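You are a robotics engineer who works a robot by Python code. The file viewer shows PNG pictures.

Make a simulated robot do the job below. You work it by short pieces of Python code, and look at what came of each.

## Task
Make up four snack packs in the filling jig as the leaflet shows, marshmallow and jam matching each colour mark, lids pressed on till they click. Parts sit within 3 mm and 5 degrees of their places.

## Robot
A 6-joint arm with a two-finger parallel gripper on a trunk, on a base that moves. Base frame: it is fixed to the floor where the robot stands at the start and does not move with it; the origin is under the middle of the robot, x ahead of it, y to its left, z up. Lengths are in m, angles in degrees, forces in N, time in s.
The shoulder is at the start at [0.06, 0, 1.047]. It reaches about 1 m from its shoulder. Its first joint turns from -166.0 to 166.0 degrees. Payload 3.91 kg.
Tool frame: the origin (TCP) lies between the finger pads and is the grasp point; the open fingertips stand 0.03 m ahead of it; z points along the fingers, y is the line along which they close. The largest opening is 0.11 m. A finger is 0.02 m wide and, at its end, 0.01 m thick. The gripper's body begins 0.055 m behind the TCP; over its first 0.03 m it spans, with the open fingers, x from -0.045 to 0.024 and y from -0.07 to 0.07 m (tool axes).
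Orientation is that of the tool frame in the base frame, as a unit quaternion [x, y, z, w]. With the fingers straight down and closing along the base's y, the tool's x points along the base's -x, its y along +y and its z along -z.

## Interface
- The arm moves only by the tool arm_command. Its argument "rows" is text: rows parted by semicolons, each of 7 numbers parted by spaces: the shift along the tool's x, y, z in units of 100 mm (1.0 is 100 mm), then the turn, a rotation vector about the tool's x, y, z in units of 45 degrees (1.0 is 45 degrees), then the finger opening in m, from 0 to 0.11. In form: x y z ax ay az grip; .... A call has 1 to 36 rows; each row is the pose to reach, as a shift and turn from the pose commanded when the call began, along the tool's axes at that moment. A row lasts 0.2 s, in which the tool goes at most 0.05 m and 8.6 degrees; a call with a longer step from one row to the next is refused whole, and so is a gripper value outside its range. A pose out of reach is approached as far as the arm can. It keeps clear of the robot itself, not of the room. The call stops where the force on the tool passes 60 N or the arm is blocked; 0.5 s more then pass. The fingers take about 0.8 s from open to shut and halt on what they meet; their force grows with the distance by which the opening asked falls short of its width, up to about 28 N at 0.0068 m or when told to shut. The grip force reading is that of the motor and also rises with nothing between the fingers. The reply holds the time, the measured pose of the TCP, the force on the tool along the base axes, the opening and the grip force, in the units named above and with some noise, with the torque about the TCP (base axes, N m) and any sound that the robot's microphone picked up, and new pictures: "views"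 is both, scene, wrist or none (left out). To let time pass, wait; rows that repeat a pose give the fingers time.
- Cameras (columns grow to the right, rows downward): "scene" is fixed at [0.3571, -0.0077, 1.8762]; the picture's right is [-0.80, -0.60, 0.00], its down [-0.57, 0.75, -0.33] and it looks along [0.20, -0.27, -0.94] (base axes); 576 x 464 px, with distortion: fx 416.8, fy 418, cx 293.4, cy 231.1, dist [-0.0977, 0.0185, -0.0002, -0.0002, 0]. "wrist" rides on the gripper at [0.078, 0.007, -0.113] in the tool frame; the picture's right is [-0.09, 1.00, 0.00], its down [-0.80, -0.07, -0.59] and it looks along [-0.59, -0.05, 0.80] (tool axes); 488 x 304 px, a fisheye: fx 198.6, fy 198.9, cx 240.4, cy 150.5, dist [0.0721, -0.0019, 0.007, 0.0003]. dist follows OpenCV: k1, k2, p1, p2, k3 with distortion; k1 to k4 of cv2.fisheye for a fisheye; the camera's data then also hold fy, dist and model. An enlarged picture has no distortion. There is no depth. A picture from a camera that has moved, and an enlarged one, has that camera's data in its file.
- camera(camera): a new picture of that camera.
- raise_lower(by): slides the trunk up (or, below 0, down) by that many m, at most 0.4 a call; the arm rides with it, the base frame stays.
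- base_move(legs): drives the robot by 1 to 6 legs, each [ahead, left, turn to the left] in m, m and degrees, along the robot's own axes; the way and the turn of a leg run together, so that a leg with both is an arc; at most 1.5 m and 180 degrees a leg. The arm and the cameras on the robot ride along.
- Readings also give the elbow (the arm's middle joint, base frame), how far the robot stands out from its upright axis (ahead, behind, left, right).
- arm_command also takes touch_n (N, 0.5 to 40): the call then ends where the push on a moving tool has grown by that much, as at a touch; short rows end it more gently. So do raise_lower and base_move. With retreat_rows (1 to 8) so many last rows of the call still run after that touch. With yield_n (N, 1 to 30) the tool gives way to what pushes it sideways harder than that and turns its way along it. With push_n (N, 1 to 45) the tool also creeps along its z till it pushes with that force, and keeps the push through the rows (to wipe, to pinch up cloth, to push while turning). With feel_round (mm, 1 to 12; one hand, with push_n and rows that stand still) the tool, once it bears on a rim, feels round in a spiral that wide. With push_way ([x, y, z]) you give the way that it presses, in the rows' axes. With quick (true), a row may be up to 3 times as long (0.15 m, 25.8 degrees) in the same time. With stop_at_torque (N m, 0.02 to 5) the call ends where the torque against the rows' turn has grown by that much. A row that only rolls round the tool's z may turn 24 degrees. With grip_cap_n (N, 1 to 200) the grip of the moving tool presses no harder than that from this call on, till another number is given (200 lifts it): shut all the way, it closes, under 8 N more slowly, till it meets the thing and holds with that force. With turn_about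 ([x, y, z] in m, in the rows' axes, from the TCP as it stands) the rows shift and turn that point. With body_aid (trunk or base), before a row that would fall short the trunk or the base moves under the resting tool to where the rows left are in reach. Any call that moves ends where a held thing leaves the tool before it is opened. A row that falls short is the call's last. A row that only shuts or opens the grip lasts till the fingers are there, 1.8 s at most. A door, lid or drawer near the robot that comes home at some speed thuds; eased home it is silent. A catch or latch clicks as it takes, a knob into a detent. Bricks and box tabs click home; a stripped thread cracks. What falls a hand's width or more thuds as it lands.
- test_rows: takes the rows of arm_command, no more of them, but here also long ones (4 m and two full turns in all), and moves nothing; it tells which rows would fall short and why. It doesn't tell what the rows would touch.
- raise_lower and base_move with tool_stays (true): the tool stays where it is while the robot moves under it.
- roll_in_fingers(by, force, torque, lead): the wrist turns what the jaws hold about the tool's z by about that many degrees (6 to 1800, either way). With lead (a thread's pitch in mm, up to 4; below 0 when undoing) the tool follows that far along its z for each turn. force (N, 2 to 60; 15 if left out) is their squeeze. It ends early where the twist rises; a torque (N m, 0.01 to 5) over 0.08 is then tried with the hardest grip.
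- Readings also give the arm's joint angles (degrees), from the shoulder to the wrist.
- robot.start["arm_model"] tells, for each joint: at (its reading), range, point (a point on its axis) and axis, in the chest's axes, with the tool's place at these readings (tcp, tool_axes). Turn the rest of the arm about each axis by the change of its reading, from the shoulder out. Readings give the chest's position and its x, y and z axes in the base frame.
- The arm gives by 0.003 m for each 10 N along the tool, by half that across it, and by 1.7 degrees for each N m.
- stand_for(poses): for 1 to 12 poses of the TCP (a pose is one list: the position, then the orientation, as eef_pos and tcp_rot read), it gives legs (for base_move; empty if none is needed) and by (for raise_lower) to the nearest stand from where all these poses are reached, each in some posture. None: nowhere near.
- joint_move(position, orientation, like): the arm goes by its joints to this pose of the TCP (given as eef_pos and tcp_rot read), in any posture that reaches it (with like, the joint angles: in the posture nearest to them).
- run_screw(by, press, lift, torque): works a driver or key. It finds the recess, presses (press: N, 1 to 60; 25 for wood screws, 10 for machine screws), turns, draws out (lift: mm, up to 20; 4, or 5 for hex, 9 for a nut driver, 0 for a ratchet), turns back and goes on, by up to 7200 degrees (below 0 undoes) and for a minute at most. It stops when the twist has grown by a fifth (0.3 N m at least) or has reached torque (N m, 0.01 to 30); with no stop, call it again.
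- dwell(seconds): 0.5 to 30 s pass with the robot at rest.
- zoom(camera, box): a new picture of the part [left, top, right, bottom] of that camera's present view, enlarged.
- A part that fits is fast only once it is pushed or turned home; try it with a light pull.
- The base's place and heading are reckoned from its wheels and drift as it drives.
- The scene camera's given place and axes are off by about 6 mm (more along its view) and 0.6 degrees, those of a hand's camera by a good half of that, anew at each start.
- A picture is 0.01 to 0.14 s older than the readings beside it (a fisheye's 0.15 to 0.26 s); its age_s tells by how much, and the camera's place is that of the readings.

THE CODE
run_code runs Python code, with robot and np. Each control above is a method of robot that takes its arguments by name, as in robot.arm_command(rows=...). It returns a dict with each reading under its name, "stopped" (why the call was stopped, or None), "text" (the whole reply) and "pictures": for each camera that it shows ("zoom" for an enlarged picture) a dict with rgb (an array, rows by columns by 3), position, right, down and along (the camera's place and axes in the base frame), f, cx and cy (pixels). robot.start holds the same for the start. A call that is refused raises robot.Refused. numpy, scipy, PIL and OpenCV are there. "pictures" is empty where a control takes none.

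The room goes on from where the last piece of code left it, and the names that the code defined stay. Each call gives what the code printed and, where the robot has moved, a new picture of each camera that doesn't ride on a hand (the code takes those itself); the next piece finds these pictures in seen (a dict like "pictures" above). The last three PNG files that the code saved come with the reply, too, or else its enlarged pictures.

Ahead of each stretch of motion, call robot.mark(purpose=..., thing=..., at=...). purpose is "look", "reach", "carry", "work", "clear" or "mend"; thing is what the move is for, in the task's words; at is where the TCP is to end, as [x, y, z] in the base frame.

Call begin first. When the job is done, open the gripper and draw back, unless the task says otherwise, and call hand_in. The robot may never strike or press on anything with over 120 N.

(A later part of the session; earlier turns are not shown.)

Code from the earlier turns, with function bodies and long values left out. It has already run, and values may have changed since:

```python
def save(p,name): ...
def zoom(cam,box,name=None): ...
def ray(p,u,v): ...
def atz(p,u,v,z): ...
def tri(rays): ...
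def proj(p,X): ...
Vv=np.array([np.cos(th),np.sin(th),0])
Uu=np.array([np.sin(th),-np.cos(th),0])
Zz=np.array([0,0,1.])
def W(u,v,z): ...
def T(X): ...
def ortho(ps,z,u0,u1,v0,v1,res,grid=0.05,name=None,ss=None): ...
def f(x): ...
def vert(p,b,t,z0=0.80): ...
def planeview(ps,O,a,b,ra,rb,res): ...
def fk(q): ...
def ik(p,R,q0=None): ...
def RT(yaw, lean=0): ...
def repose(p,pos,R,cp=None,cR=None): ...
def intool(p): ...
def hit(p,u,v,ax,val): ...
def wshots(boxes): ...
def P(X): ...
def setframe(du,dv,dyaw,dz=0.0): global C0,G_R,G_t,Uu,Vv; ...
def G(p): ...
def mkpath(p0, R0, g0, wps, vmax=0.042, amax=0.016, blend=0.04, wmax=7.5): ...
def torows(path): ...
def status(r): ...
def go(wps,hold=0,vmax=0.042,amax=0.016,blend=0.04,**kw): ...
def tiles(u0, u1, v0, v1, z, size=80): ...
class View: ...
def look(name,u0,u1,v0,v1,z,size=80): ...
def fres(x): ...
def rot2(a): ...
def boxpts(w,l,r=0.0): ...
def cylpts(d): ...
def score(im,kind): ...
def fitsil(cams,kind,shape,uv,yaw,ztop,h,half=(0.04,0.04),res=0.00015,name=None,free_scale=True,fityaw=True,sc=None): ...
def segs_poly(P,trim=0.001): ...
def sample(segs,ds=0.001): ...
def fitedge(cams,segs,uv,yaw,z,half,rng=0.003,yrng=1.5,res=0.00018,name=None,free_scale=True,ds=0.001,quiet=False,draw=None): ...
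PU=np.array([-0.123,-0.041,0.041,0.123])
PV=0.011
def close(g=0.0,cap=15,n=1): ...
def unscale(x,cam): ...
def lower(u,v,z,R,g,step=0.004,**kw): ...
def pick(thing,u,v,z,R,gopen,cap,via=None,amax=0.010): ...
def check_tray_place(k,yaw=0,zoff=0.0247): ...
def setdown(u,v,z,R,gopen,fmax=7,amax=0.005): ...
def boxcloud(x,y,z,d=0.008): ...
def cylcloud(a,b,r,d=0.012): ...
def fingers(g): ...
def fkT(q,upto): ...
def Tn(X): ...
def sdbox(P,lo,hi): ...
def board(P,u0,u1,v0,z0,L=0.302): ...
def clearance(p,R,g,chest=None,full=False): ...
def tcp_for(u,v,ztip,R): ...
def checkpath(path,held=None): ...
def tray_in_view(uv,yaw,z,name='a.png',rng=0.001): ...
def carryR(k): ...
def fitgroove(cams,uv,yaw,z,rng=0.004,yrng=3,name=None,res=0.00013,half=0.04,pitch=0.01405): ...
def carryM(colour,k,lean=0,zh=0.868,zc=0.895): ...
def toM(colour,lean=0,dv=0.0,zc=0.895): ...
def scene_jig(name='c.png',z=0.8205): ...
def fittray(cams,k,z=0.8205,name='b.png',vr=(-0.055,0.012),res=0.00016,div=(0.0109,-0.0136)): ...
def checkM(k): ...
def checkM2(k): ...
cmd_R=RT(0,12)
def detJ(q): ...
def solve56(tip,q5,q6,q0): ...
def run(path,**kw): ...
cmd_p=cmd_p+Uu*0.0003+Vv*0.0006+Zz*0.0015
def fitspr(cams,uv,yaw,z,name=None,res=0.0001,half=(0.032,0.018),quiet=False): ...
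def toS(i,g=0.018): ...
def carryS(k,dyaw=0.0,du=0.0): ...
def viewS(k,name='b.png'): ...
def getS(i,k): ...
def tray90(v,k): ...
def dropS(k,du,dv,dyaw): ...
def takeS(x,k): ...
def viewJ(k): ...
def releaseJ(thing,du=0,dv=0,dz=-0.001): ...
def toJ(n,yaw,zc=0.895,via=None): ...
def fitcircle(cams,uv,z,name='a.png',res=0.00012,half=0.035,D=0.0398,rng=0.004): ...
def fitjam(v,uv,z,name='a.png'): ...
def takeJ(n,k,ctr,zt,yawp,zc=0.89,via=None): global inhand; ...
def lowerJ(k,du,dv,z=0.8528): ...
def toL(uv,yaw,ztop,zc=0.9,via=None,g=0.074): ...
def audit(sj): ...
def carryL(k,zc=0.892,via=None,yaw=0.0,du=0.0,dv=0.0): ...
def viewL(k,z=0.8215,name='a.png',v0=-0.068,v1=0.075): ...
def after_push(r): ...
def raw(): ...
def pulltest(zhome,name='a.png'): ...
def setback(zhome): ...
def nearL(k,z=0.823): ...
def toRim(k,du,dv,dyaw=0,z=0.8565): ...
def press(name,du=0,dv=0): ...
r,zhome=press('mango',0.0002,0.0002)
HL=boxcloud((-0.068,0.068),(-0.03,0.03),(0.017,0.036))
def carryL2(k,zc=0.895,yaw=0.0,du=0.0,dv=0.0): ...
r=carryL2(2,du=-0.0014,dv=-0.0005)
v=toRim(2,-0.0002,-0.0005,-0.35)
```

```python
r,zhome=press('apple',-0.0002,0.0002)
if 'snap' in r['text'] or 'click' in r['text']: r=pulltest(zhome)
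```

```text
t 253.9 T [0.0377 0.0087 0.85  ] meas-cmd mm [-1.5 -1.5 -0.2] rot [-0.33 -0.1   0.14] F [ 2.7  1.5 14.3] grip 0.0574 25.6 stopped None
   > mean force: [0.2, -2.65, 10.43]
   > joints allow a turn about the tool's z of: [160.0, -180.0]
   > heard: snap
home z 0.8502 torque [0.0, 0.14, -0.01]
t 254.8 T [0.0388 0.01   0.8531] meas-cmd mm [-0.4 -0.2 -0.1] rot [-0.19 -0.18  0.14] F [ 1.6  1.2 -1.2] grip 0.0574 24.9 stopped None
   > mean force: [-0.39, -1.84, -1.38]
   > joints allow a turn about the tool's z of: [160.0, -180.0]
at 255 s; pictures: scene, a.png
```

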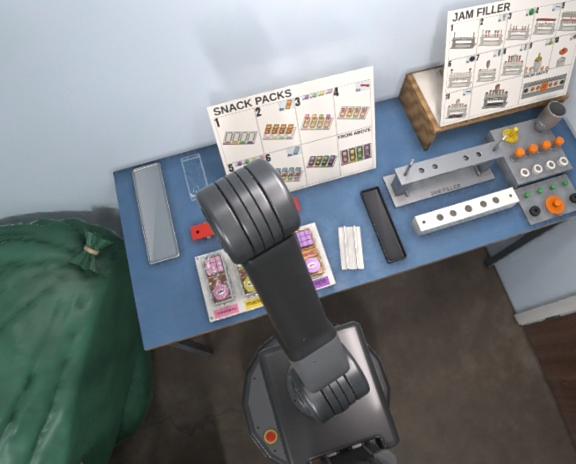

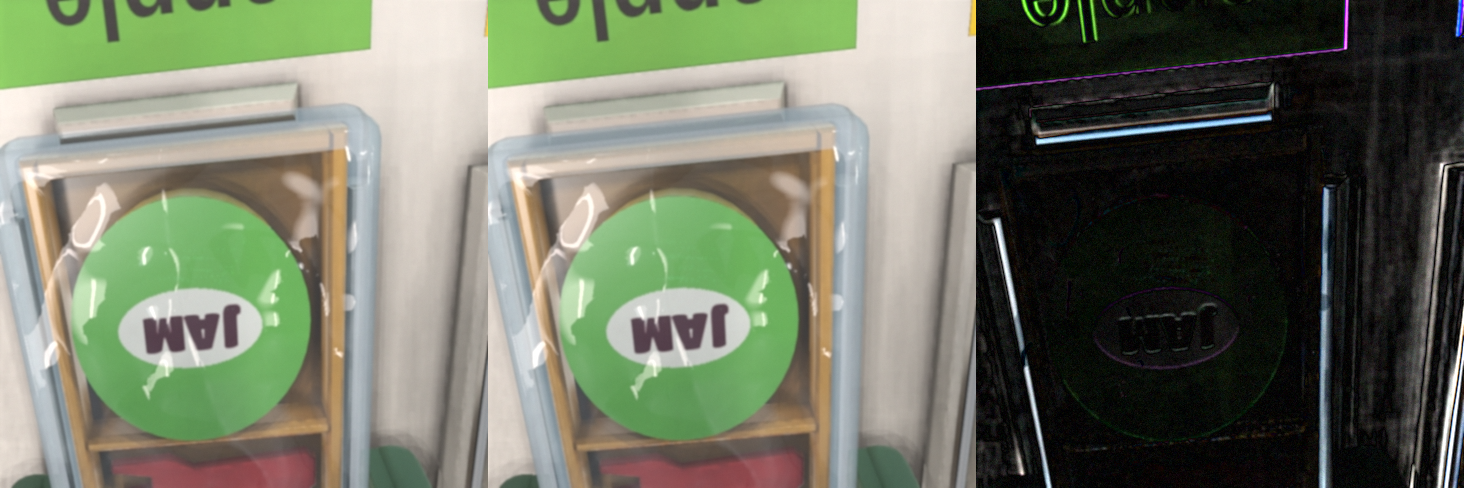

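```python
def setback(zhome,du=0,dv=0):
    q=cmd_p+Uu*du+Vv*dv;q1=q.copy();q[2]=zhome-0.0007;q1[2]=(cmd_p[2]+q[2])/2
    robot.mark(purpose='clear',thing='closed pack (set back, let go)',at=list(q))
    r=run([(q1,cmd_R,0),(q,cmd_R,0)])
    assert r['contact_force'][2]<7
    return run([(q,cmd_R,0.068)])
r=setback(zhome,0.0009,0.0004)
v=toL((-0.1141,0.325),0.3,0.8175,zc=0.89,via=[(W(-0.105,0.13,0.895),RT(0.3),0.072,0.09)],g=0.072)
o=ortho(v.cams(),0.8175,-0.16,-0.07,0.242,0.407,0.00014,name='a.png',grid=0.01);print(T(v.cams()[0]['position']))
sj=scene_jig(z=0.8315)
```

```text
t 255.6 T [0.0391 0.0104 0.8488] meas-cmd mm [-1.  -0.2 -0.7] rot [-0.33 -0.1   0.14] F [1.  0.9 2.8] grip 0.0574 25.3 stopped None
   > joints allow a turn about the tool's z of: [160.0, -180.0]
t 256.5 T [0.0395 0.0102 0.8483] meas-cmd mm [-0.6 -0.4 -1.2] rot [-0.44 -0.13  0.14] F [ 0.1 -0.2  0.4] grip 0.0684 0.0 stopped None
   > mean force: [-0.09, -0.2, 1.32]
   > joints allow a turn about the tool's z of: [160.0, -180.0]
rows 14 least clearance [((30.7, 'body', 'board'), 9, np.float64(0.0)), ((32.3, 'body', 'board'), 10, np.float64(0.0)), ((32.4, 'hous', 'board'), 13, np.float64(0.0))] max ik err 0.0
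t 259.8 T [-0.1144  0.3243  0.8634] meas-cmd mm [-0.3 -0.7 -2.1] rot [ 0.14 -0.07  0.1 ] F [0.3 0.6 0. ] grip 0.0715 0.0 stopped None
   > mean force: [0.06, -0.2, 0.02]
   > joints allow a turn about the tool's z of: [150.0, -190.0]
[-0.1178  0.2455  0.9795]
at 260 s; pictures: scene, a.png, c.png
```

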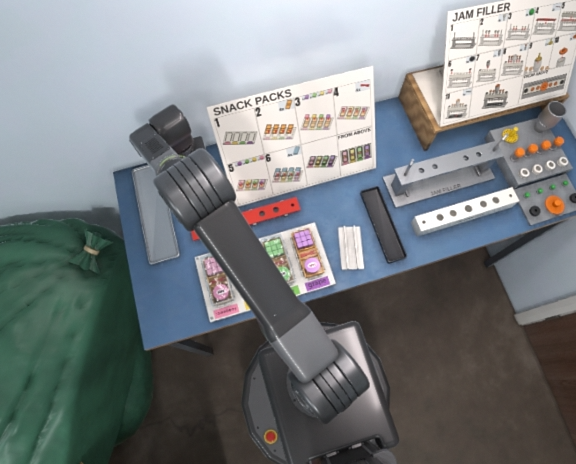

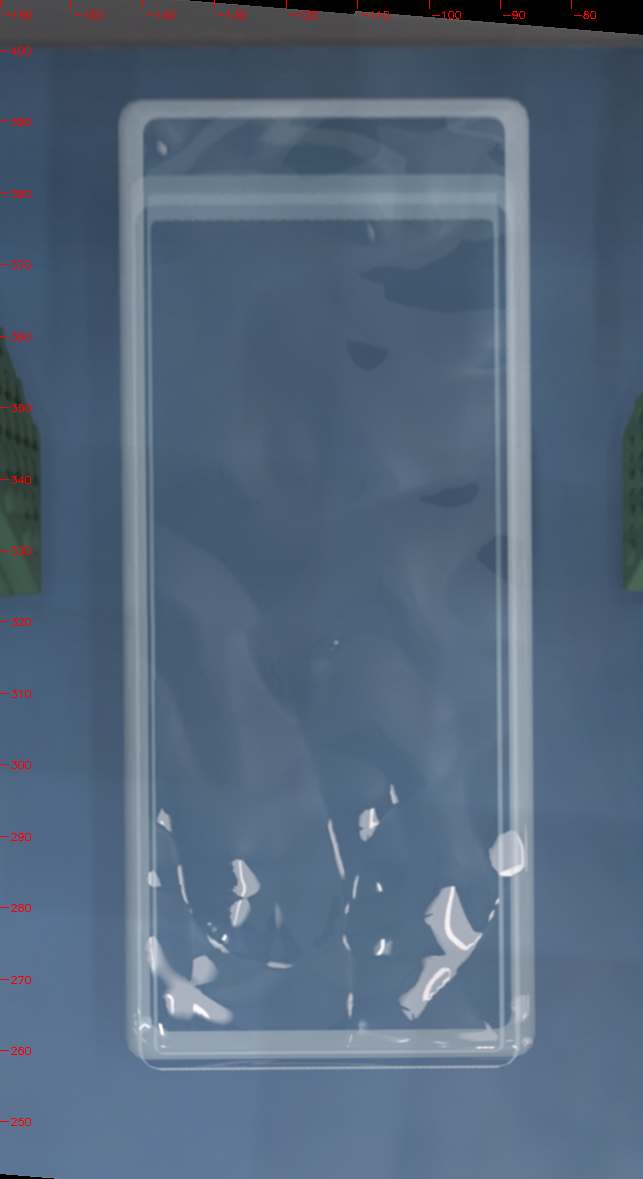

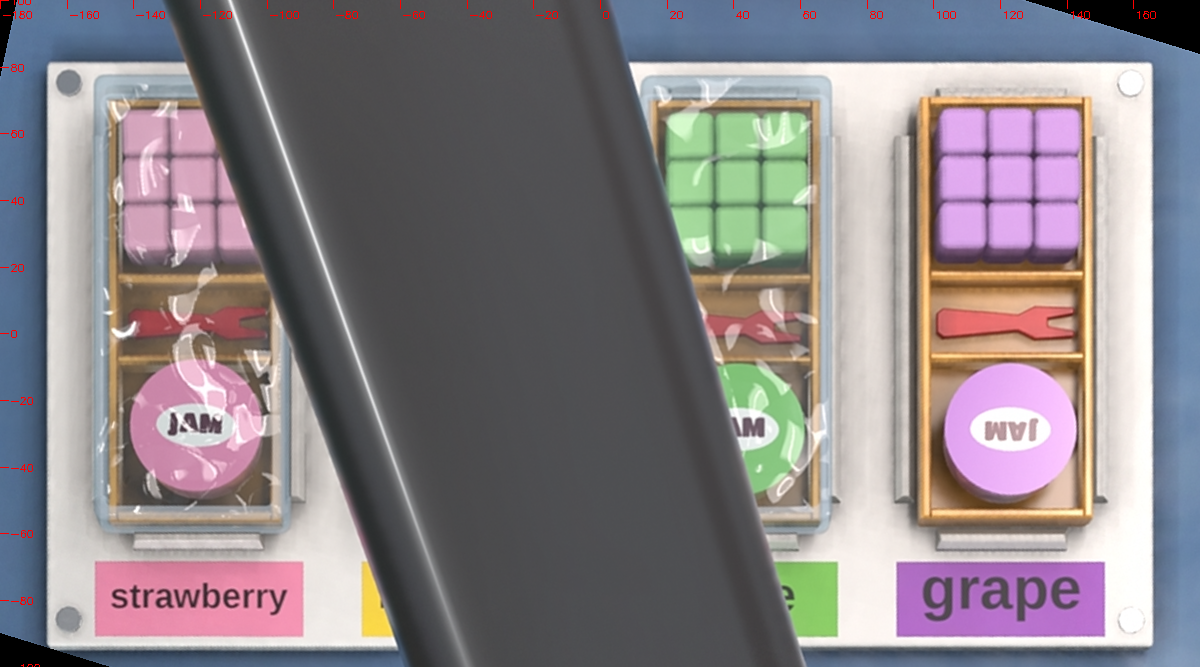

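```python
r=pick('lid',-0.1142,0.3257,0.8349,RT(0.43),0.070,25,amax=0.007)
assert 0.054<r['grip_width']<0.061
r=carryL2(3,du=-0.0004,dv=-0.0006,yaw=-0.1)
v=nearL(3)
```

```text
t 261.8 T [-0.1156  0.3244  0.834 ] meas-cmd mm [-1.4 -1.3 -0.9] rot [-0.14  0.07 -0.17] F [-0.2 -0.3  0.8] grip 0.0572 24.9 stopped None
   > joints allow a turn about the tool's z of: [150.0, -190.0]
rows 19 least clearance [((24.1, 'held', 'wall'), 0, np.float64(0.0)), ((24.1, 'held', 'wall'), 1, np.float64(0.0)), ((25.3, 'held', 'wall'), 2, np.float64(0.0))] max ik err 0.0
lowest lid bottom in transit 0.8566132889122046
t 266.7 T [0.1217 0.0091 0.8593] meas-cmd mm [-0.9 -1.3 -1.7] rot [-0.22 -0.07 -0.11] F [-0.5 -0.3  0.3] grip 0.0572 25.6 stopped None
   > mean force: [-0.11, -0.28, -0.33]
   > joints allow a turn about the tool's z of: [170.0, -170.0]
camera [ 0.1184 -0.0691  0.975 ]
at 267 s; pictures: scene, a.png, b.png
```

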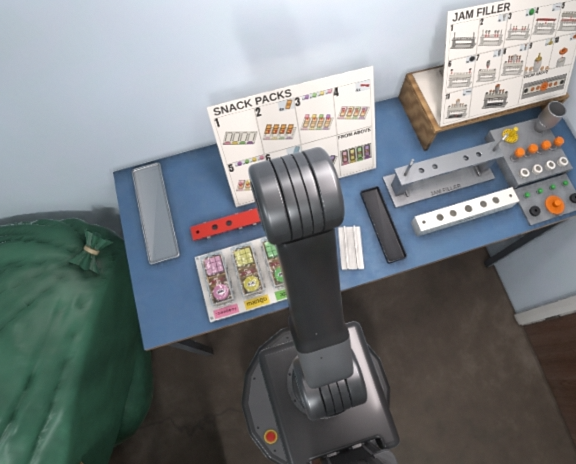

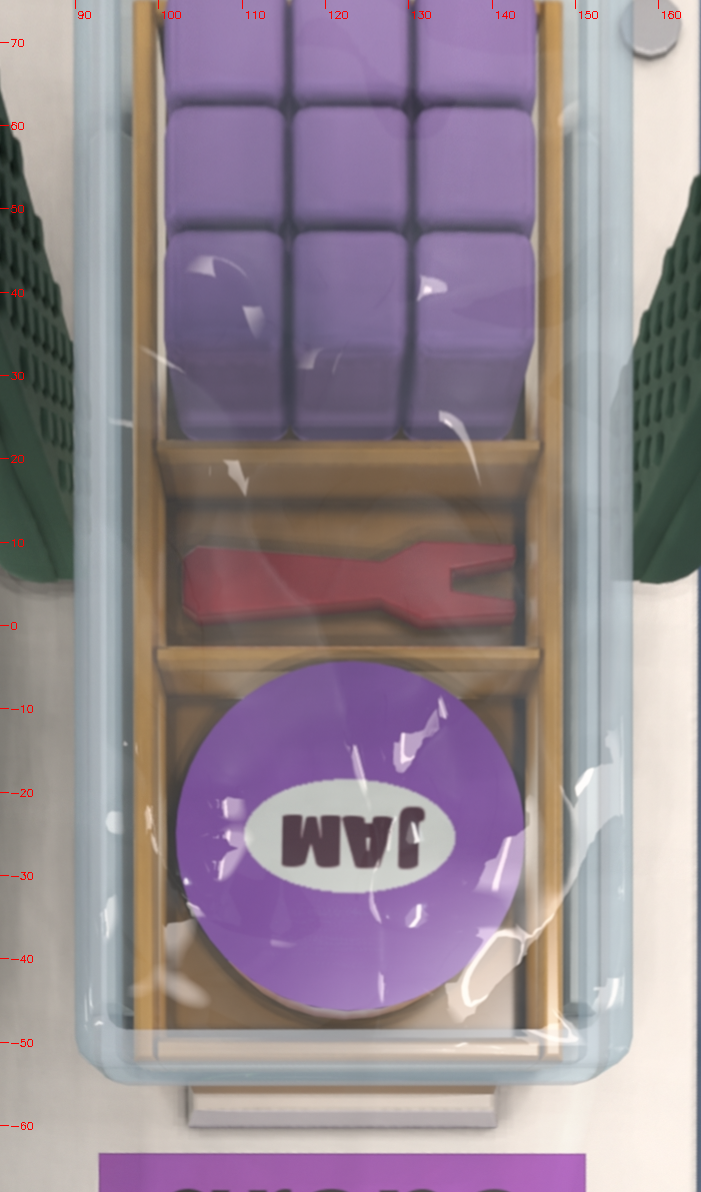

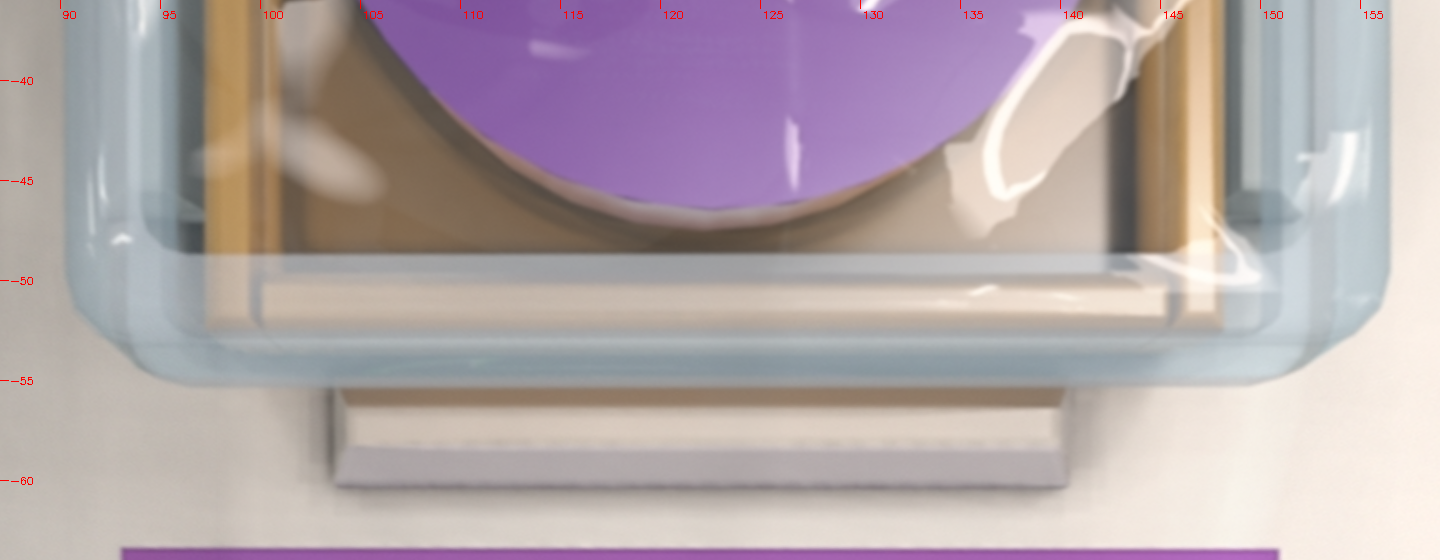

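```python
v=toRim(3,0.0,-0.0009,0.0)
```

```text
t 267.6 T [0.1215 0.0093 0.8552] meas-cmd mm [-1.1 -0.2 -1.3] rot [-0.22 -0.07 -0.11] F [ 0.1  0.7 -0.1] grip 0.0572 25.4 stopped None
   > joints allow a turn about the tool's z of: [170.0, -170.0]
camera [ 0.1184 -0.07    0.9705]
at 268 s; pictures: scene, a.png, b.png
```

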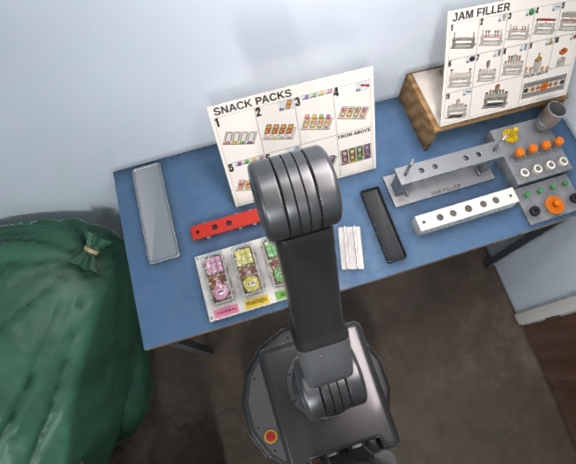

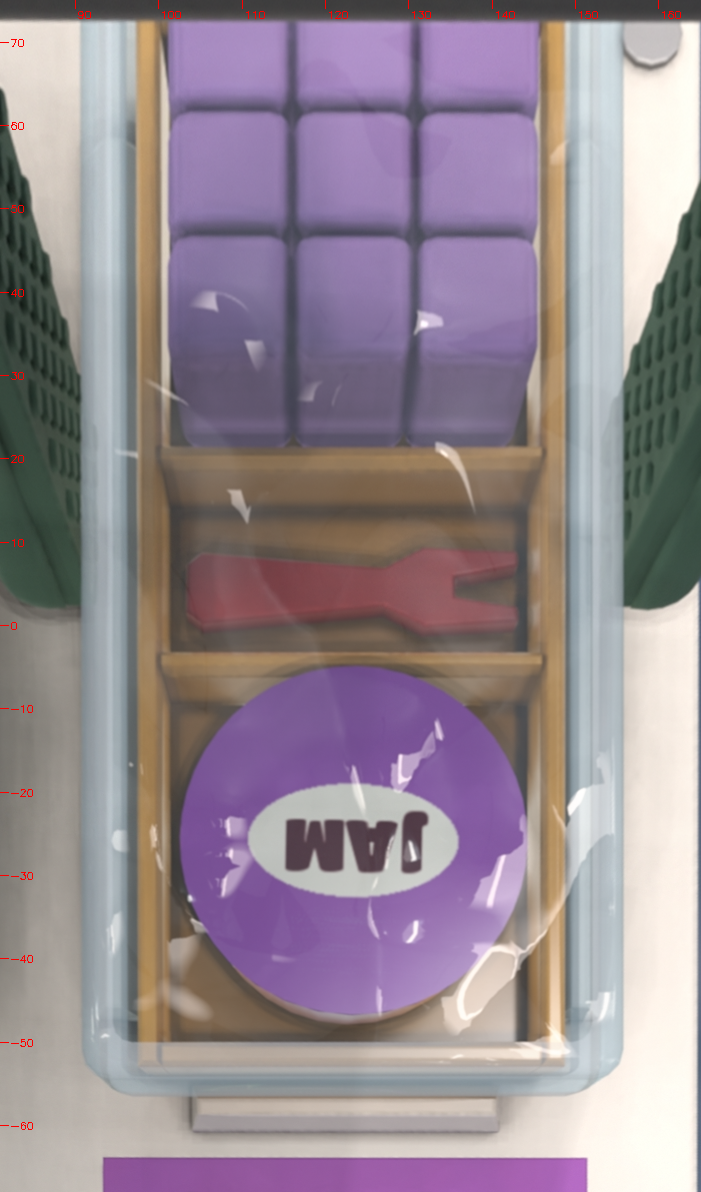

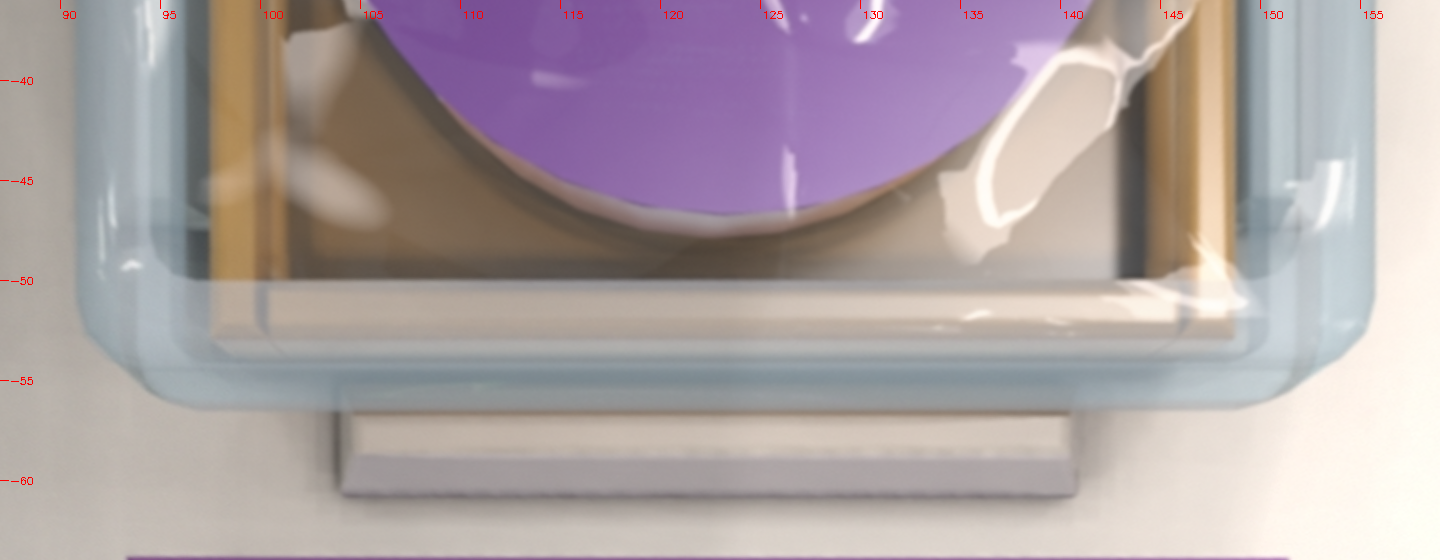

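```python
r,zhome=press('grape',0.0,-0.0002)
if 'snap' in r['text'] or 'click' in r['text']: r=pulltest(zhome)
```

```text
t 268.8 T [0.1207 0.0085 0.851 ] meas-cmd mm [-1.9 -0.8 -0.2] rot [ 0.    0.   -0.11] F [ 1.4  0.3 14.6] grip 0.0572 25.5 stopped None
   > mean force: [-0.08, -1.29, 12.78]
   > joints allow a turn about the tool's z of: [170.0, -170.0]
   > heard: snap
home z 0.8512 torque [0.05, -0.04, 0.01]
t 269.7 T [0.1214 0.009  0.8537] meas-cmd mm [-1.2 -0.3 -0.5] rot [-0.14  0.08 -0.11] F [ 1.   0.7 -0.9] grip 0.0572 25.1 stopped None
   > mean force: [0.32, 0.04, -1.07]
   > joints allow a turn about the tool's z of: [170.0, -170.0]
at 270 s; pictures: scene, a.png
```

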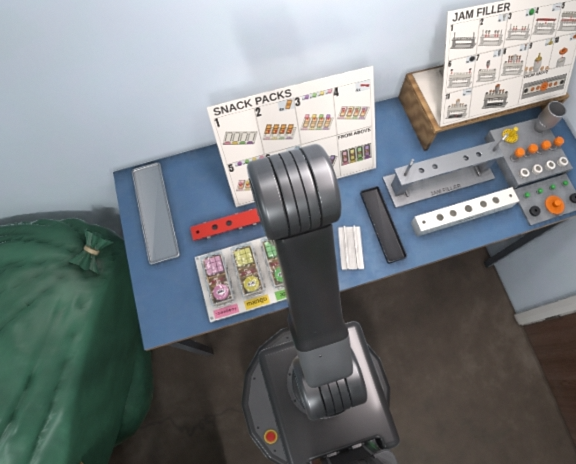

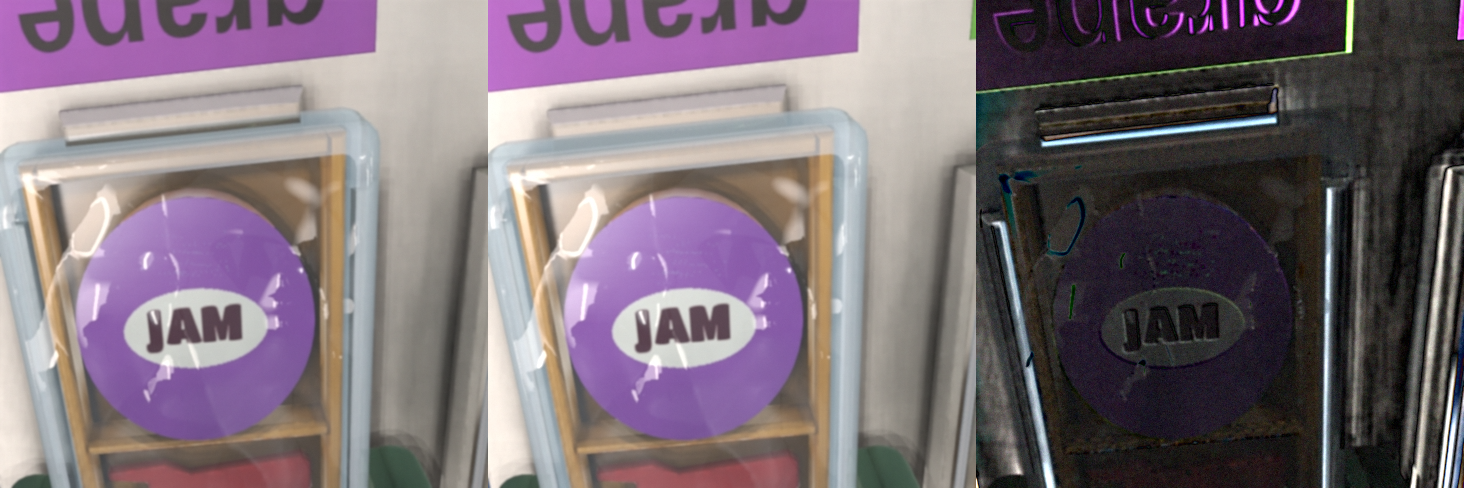

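```python
r=setback(zhome,0.0,0.0004)
p0=T(cmd_p);end=W(0.33,-0.08,1.02)
robot.mark(purpose='clear',thing='finished snack packs',at=list(end))
r=go([(W(p0[0],p0[1],0.92),cmd_R,0.07,0.04),(end,cmd_R,0.11)],amax=0.013)
sj=scene_jig(z=0.8325,name='a.png')
audit(sj)
zz=zoom('scene',[190,215,340,330],'b.png')
v=look('fin',-0.17,0.17,-0.09,0.09,0.82,size=60)
o=ortho(v.cams(),0.8325,-0.2,0.19,-0.1,0.1,0.0003,name='c.png',grid=0.02)
```

```text
t 270.3 T [0.1212 0.0079 0.8508] meas-cmd mm [-1.4 -1.8  0.3] rot [-0.14  0.08 -0.11] F [ 0.3 -0.1  2.9] grip 0.0572 25.1 stopped None
   > joints allow a turn about the tool's z of: [170.0, -170.0]
t 271.1 T [0.1212 0.0096 0.8499] meas-cmd mm [-1.4 -0.1 -0.6] rot [-0.14  0.08 -0.11] F [ 0.5 -0.  -0.7] grip 0.0686 0.0 stopped None
   > mean force: [0.66, -0.22, 0.64]
   > joints allow a turn about the tool's z of: [170.0, -170.0]
t 274.4 T [ 0.3283 -0.0794  1.0192] meas-cmd mm [-1.7  0.6 -0.8] rot [-0.36  0.01 -0.11] F [0.3 0.4 0.4] grip 0.11 0.0 stopped None
   > joints allow a turn about the tool's z of: [210.0, -130.0]
0 tray [ 0.3 -1.2] 0.0 | marsh [ 0.5 -0.2] 0.4 | spreader [-0.1 -0. ] 1.6 | jam [2.2 2.7]
1 tray [-0.7 -1.3] 0.1 | marsh [-0.8 -1.6] 0.0 | spreader [12.4 -1. ] 2.3 | jam [-0.3 -1.6]
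2 tray [-0.  -1.4] 0.5 | marsh [ 0.2 -1. ] -0.0 | spreader [ 5.5 -1.6] -12.9 | jam [1.6 1. ]
Traceback (most recent call last):
  File "code111", line 6, in <module>
    audit(sj)
    ~~~~~^^^^
  File "code94", line 8, in audit
    xm,_=fitgroove(sj,(PU[k],0.047),0,0.830);xs,_=fitspr(sj,(PU[k],SV),0,0.8125);xc,_=fitcircle(sj,(PU[k],JV),0.8275,name=None)
                                                  ~~~~~~^^^^^^^^^^^^^^^^^^^^^^^^
  File "code68", line 7, in fitspr
    i=min([j for j in range(1,n) if st[j,4]*res*res>6e-5],key=lambda j:np.linalg.norm(ce[j]-c0))
ValueError: min() iterable argument is empty
at 274 s; pictures: scene, a.png
```

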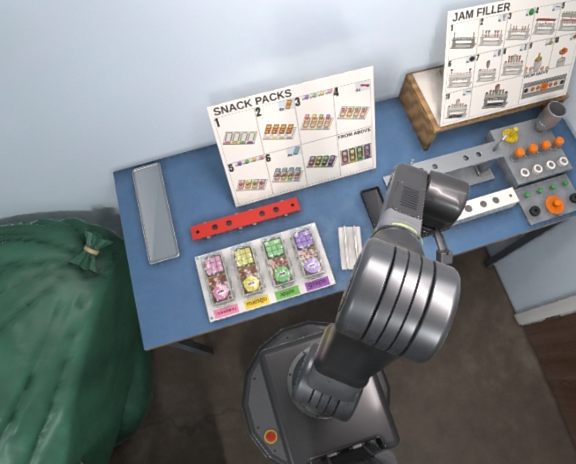

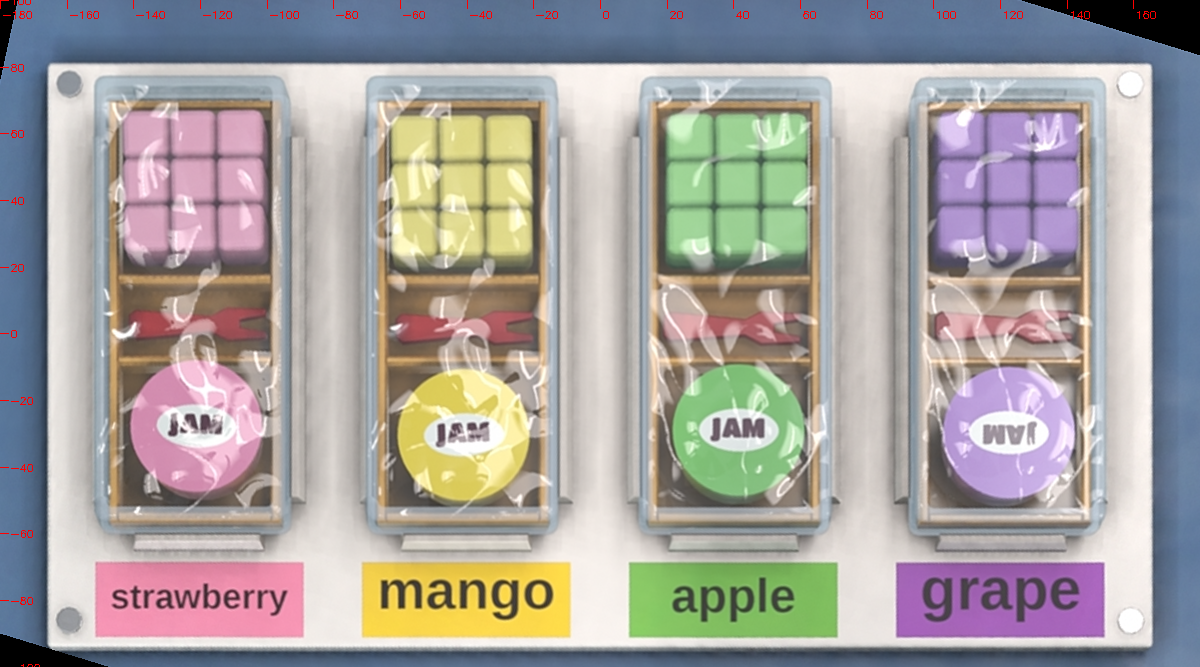

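```python
r=robot.camera(camera="scene")
from PIL import Image
p=r["pictures"]["scene"]
Image.fromarray(p["rgb"]).resize((1152,928),Image.LANCZOS).save("final_scene.png")
print(r["text"][:1200])
try:
    scene_jig("final_jig.png",0.8275)
except Exception as e:
    print("err",e)
```

```text
taken
at 274 s; pictures: final_scene.png, final_jig.png
```

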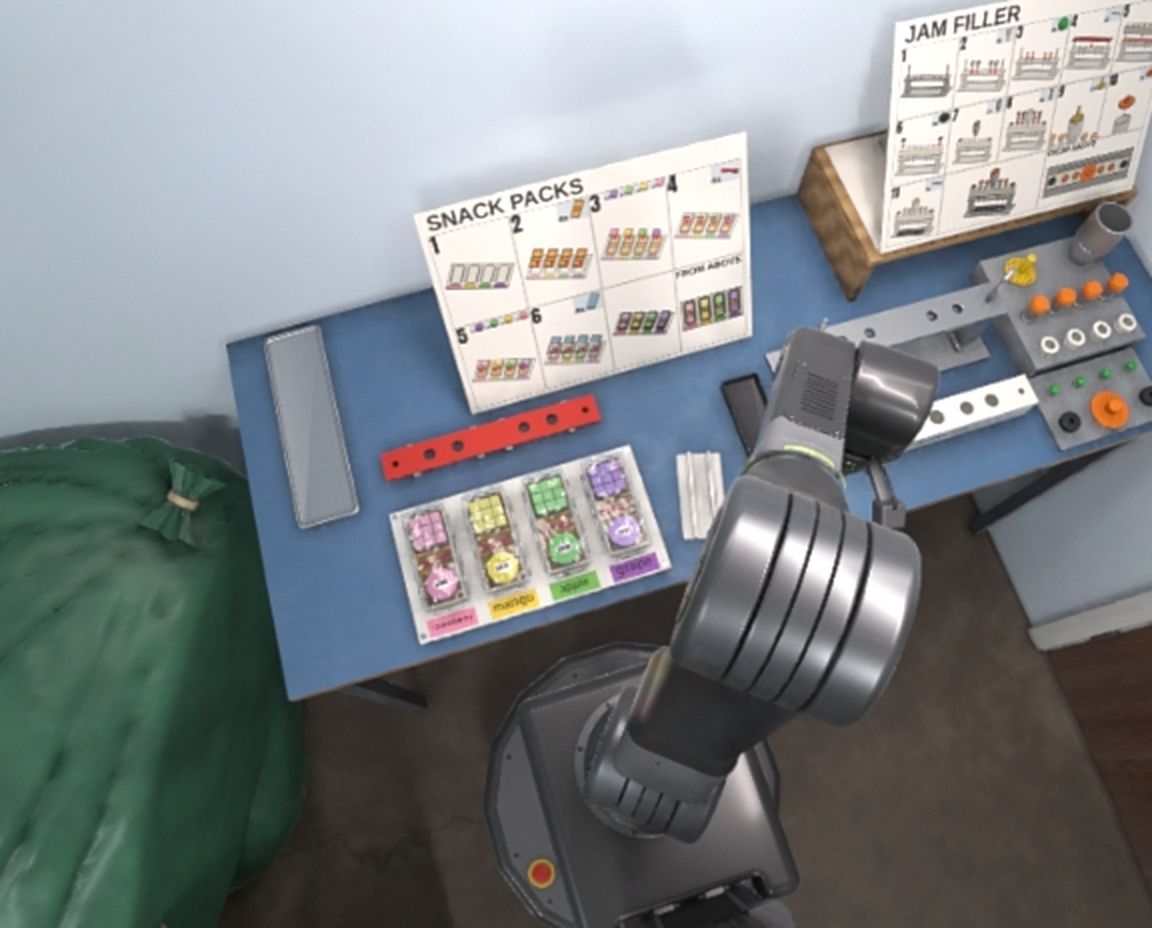

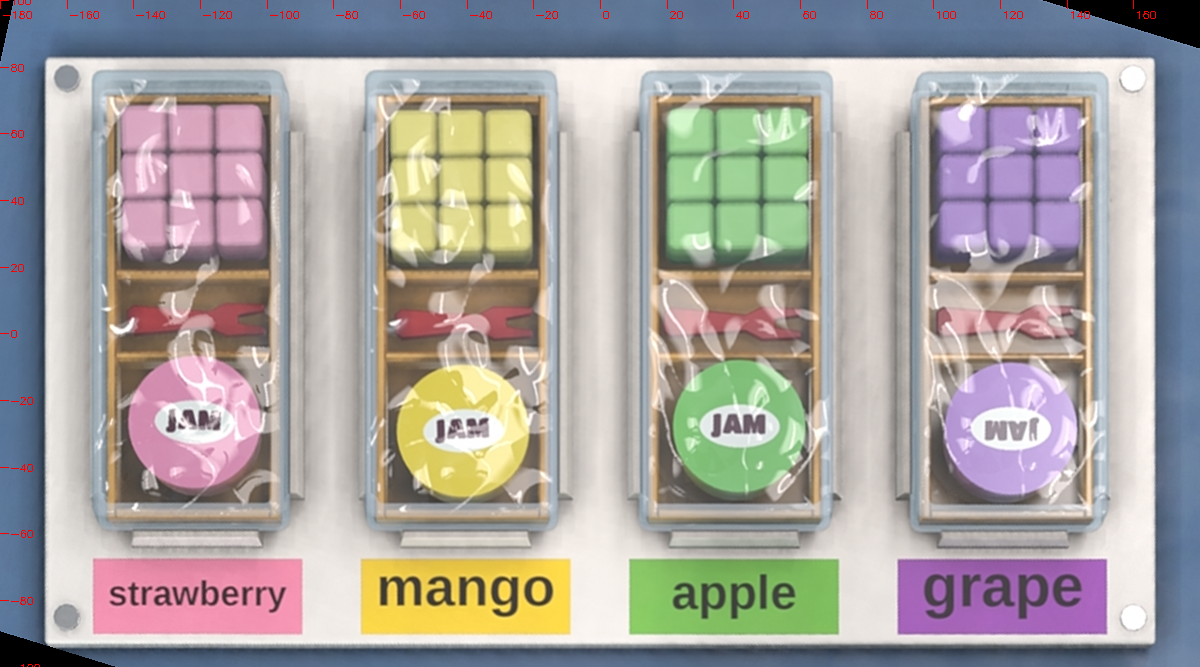

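Request:
hand_in()

```text
Handed in.
```

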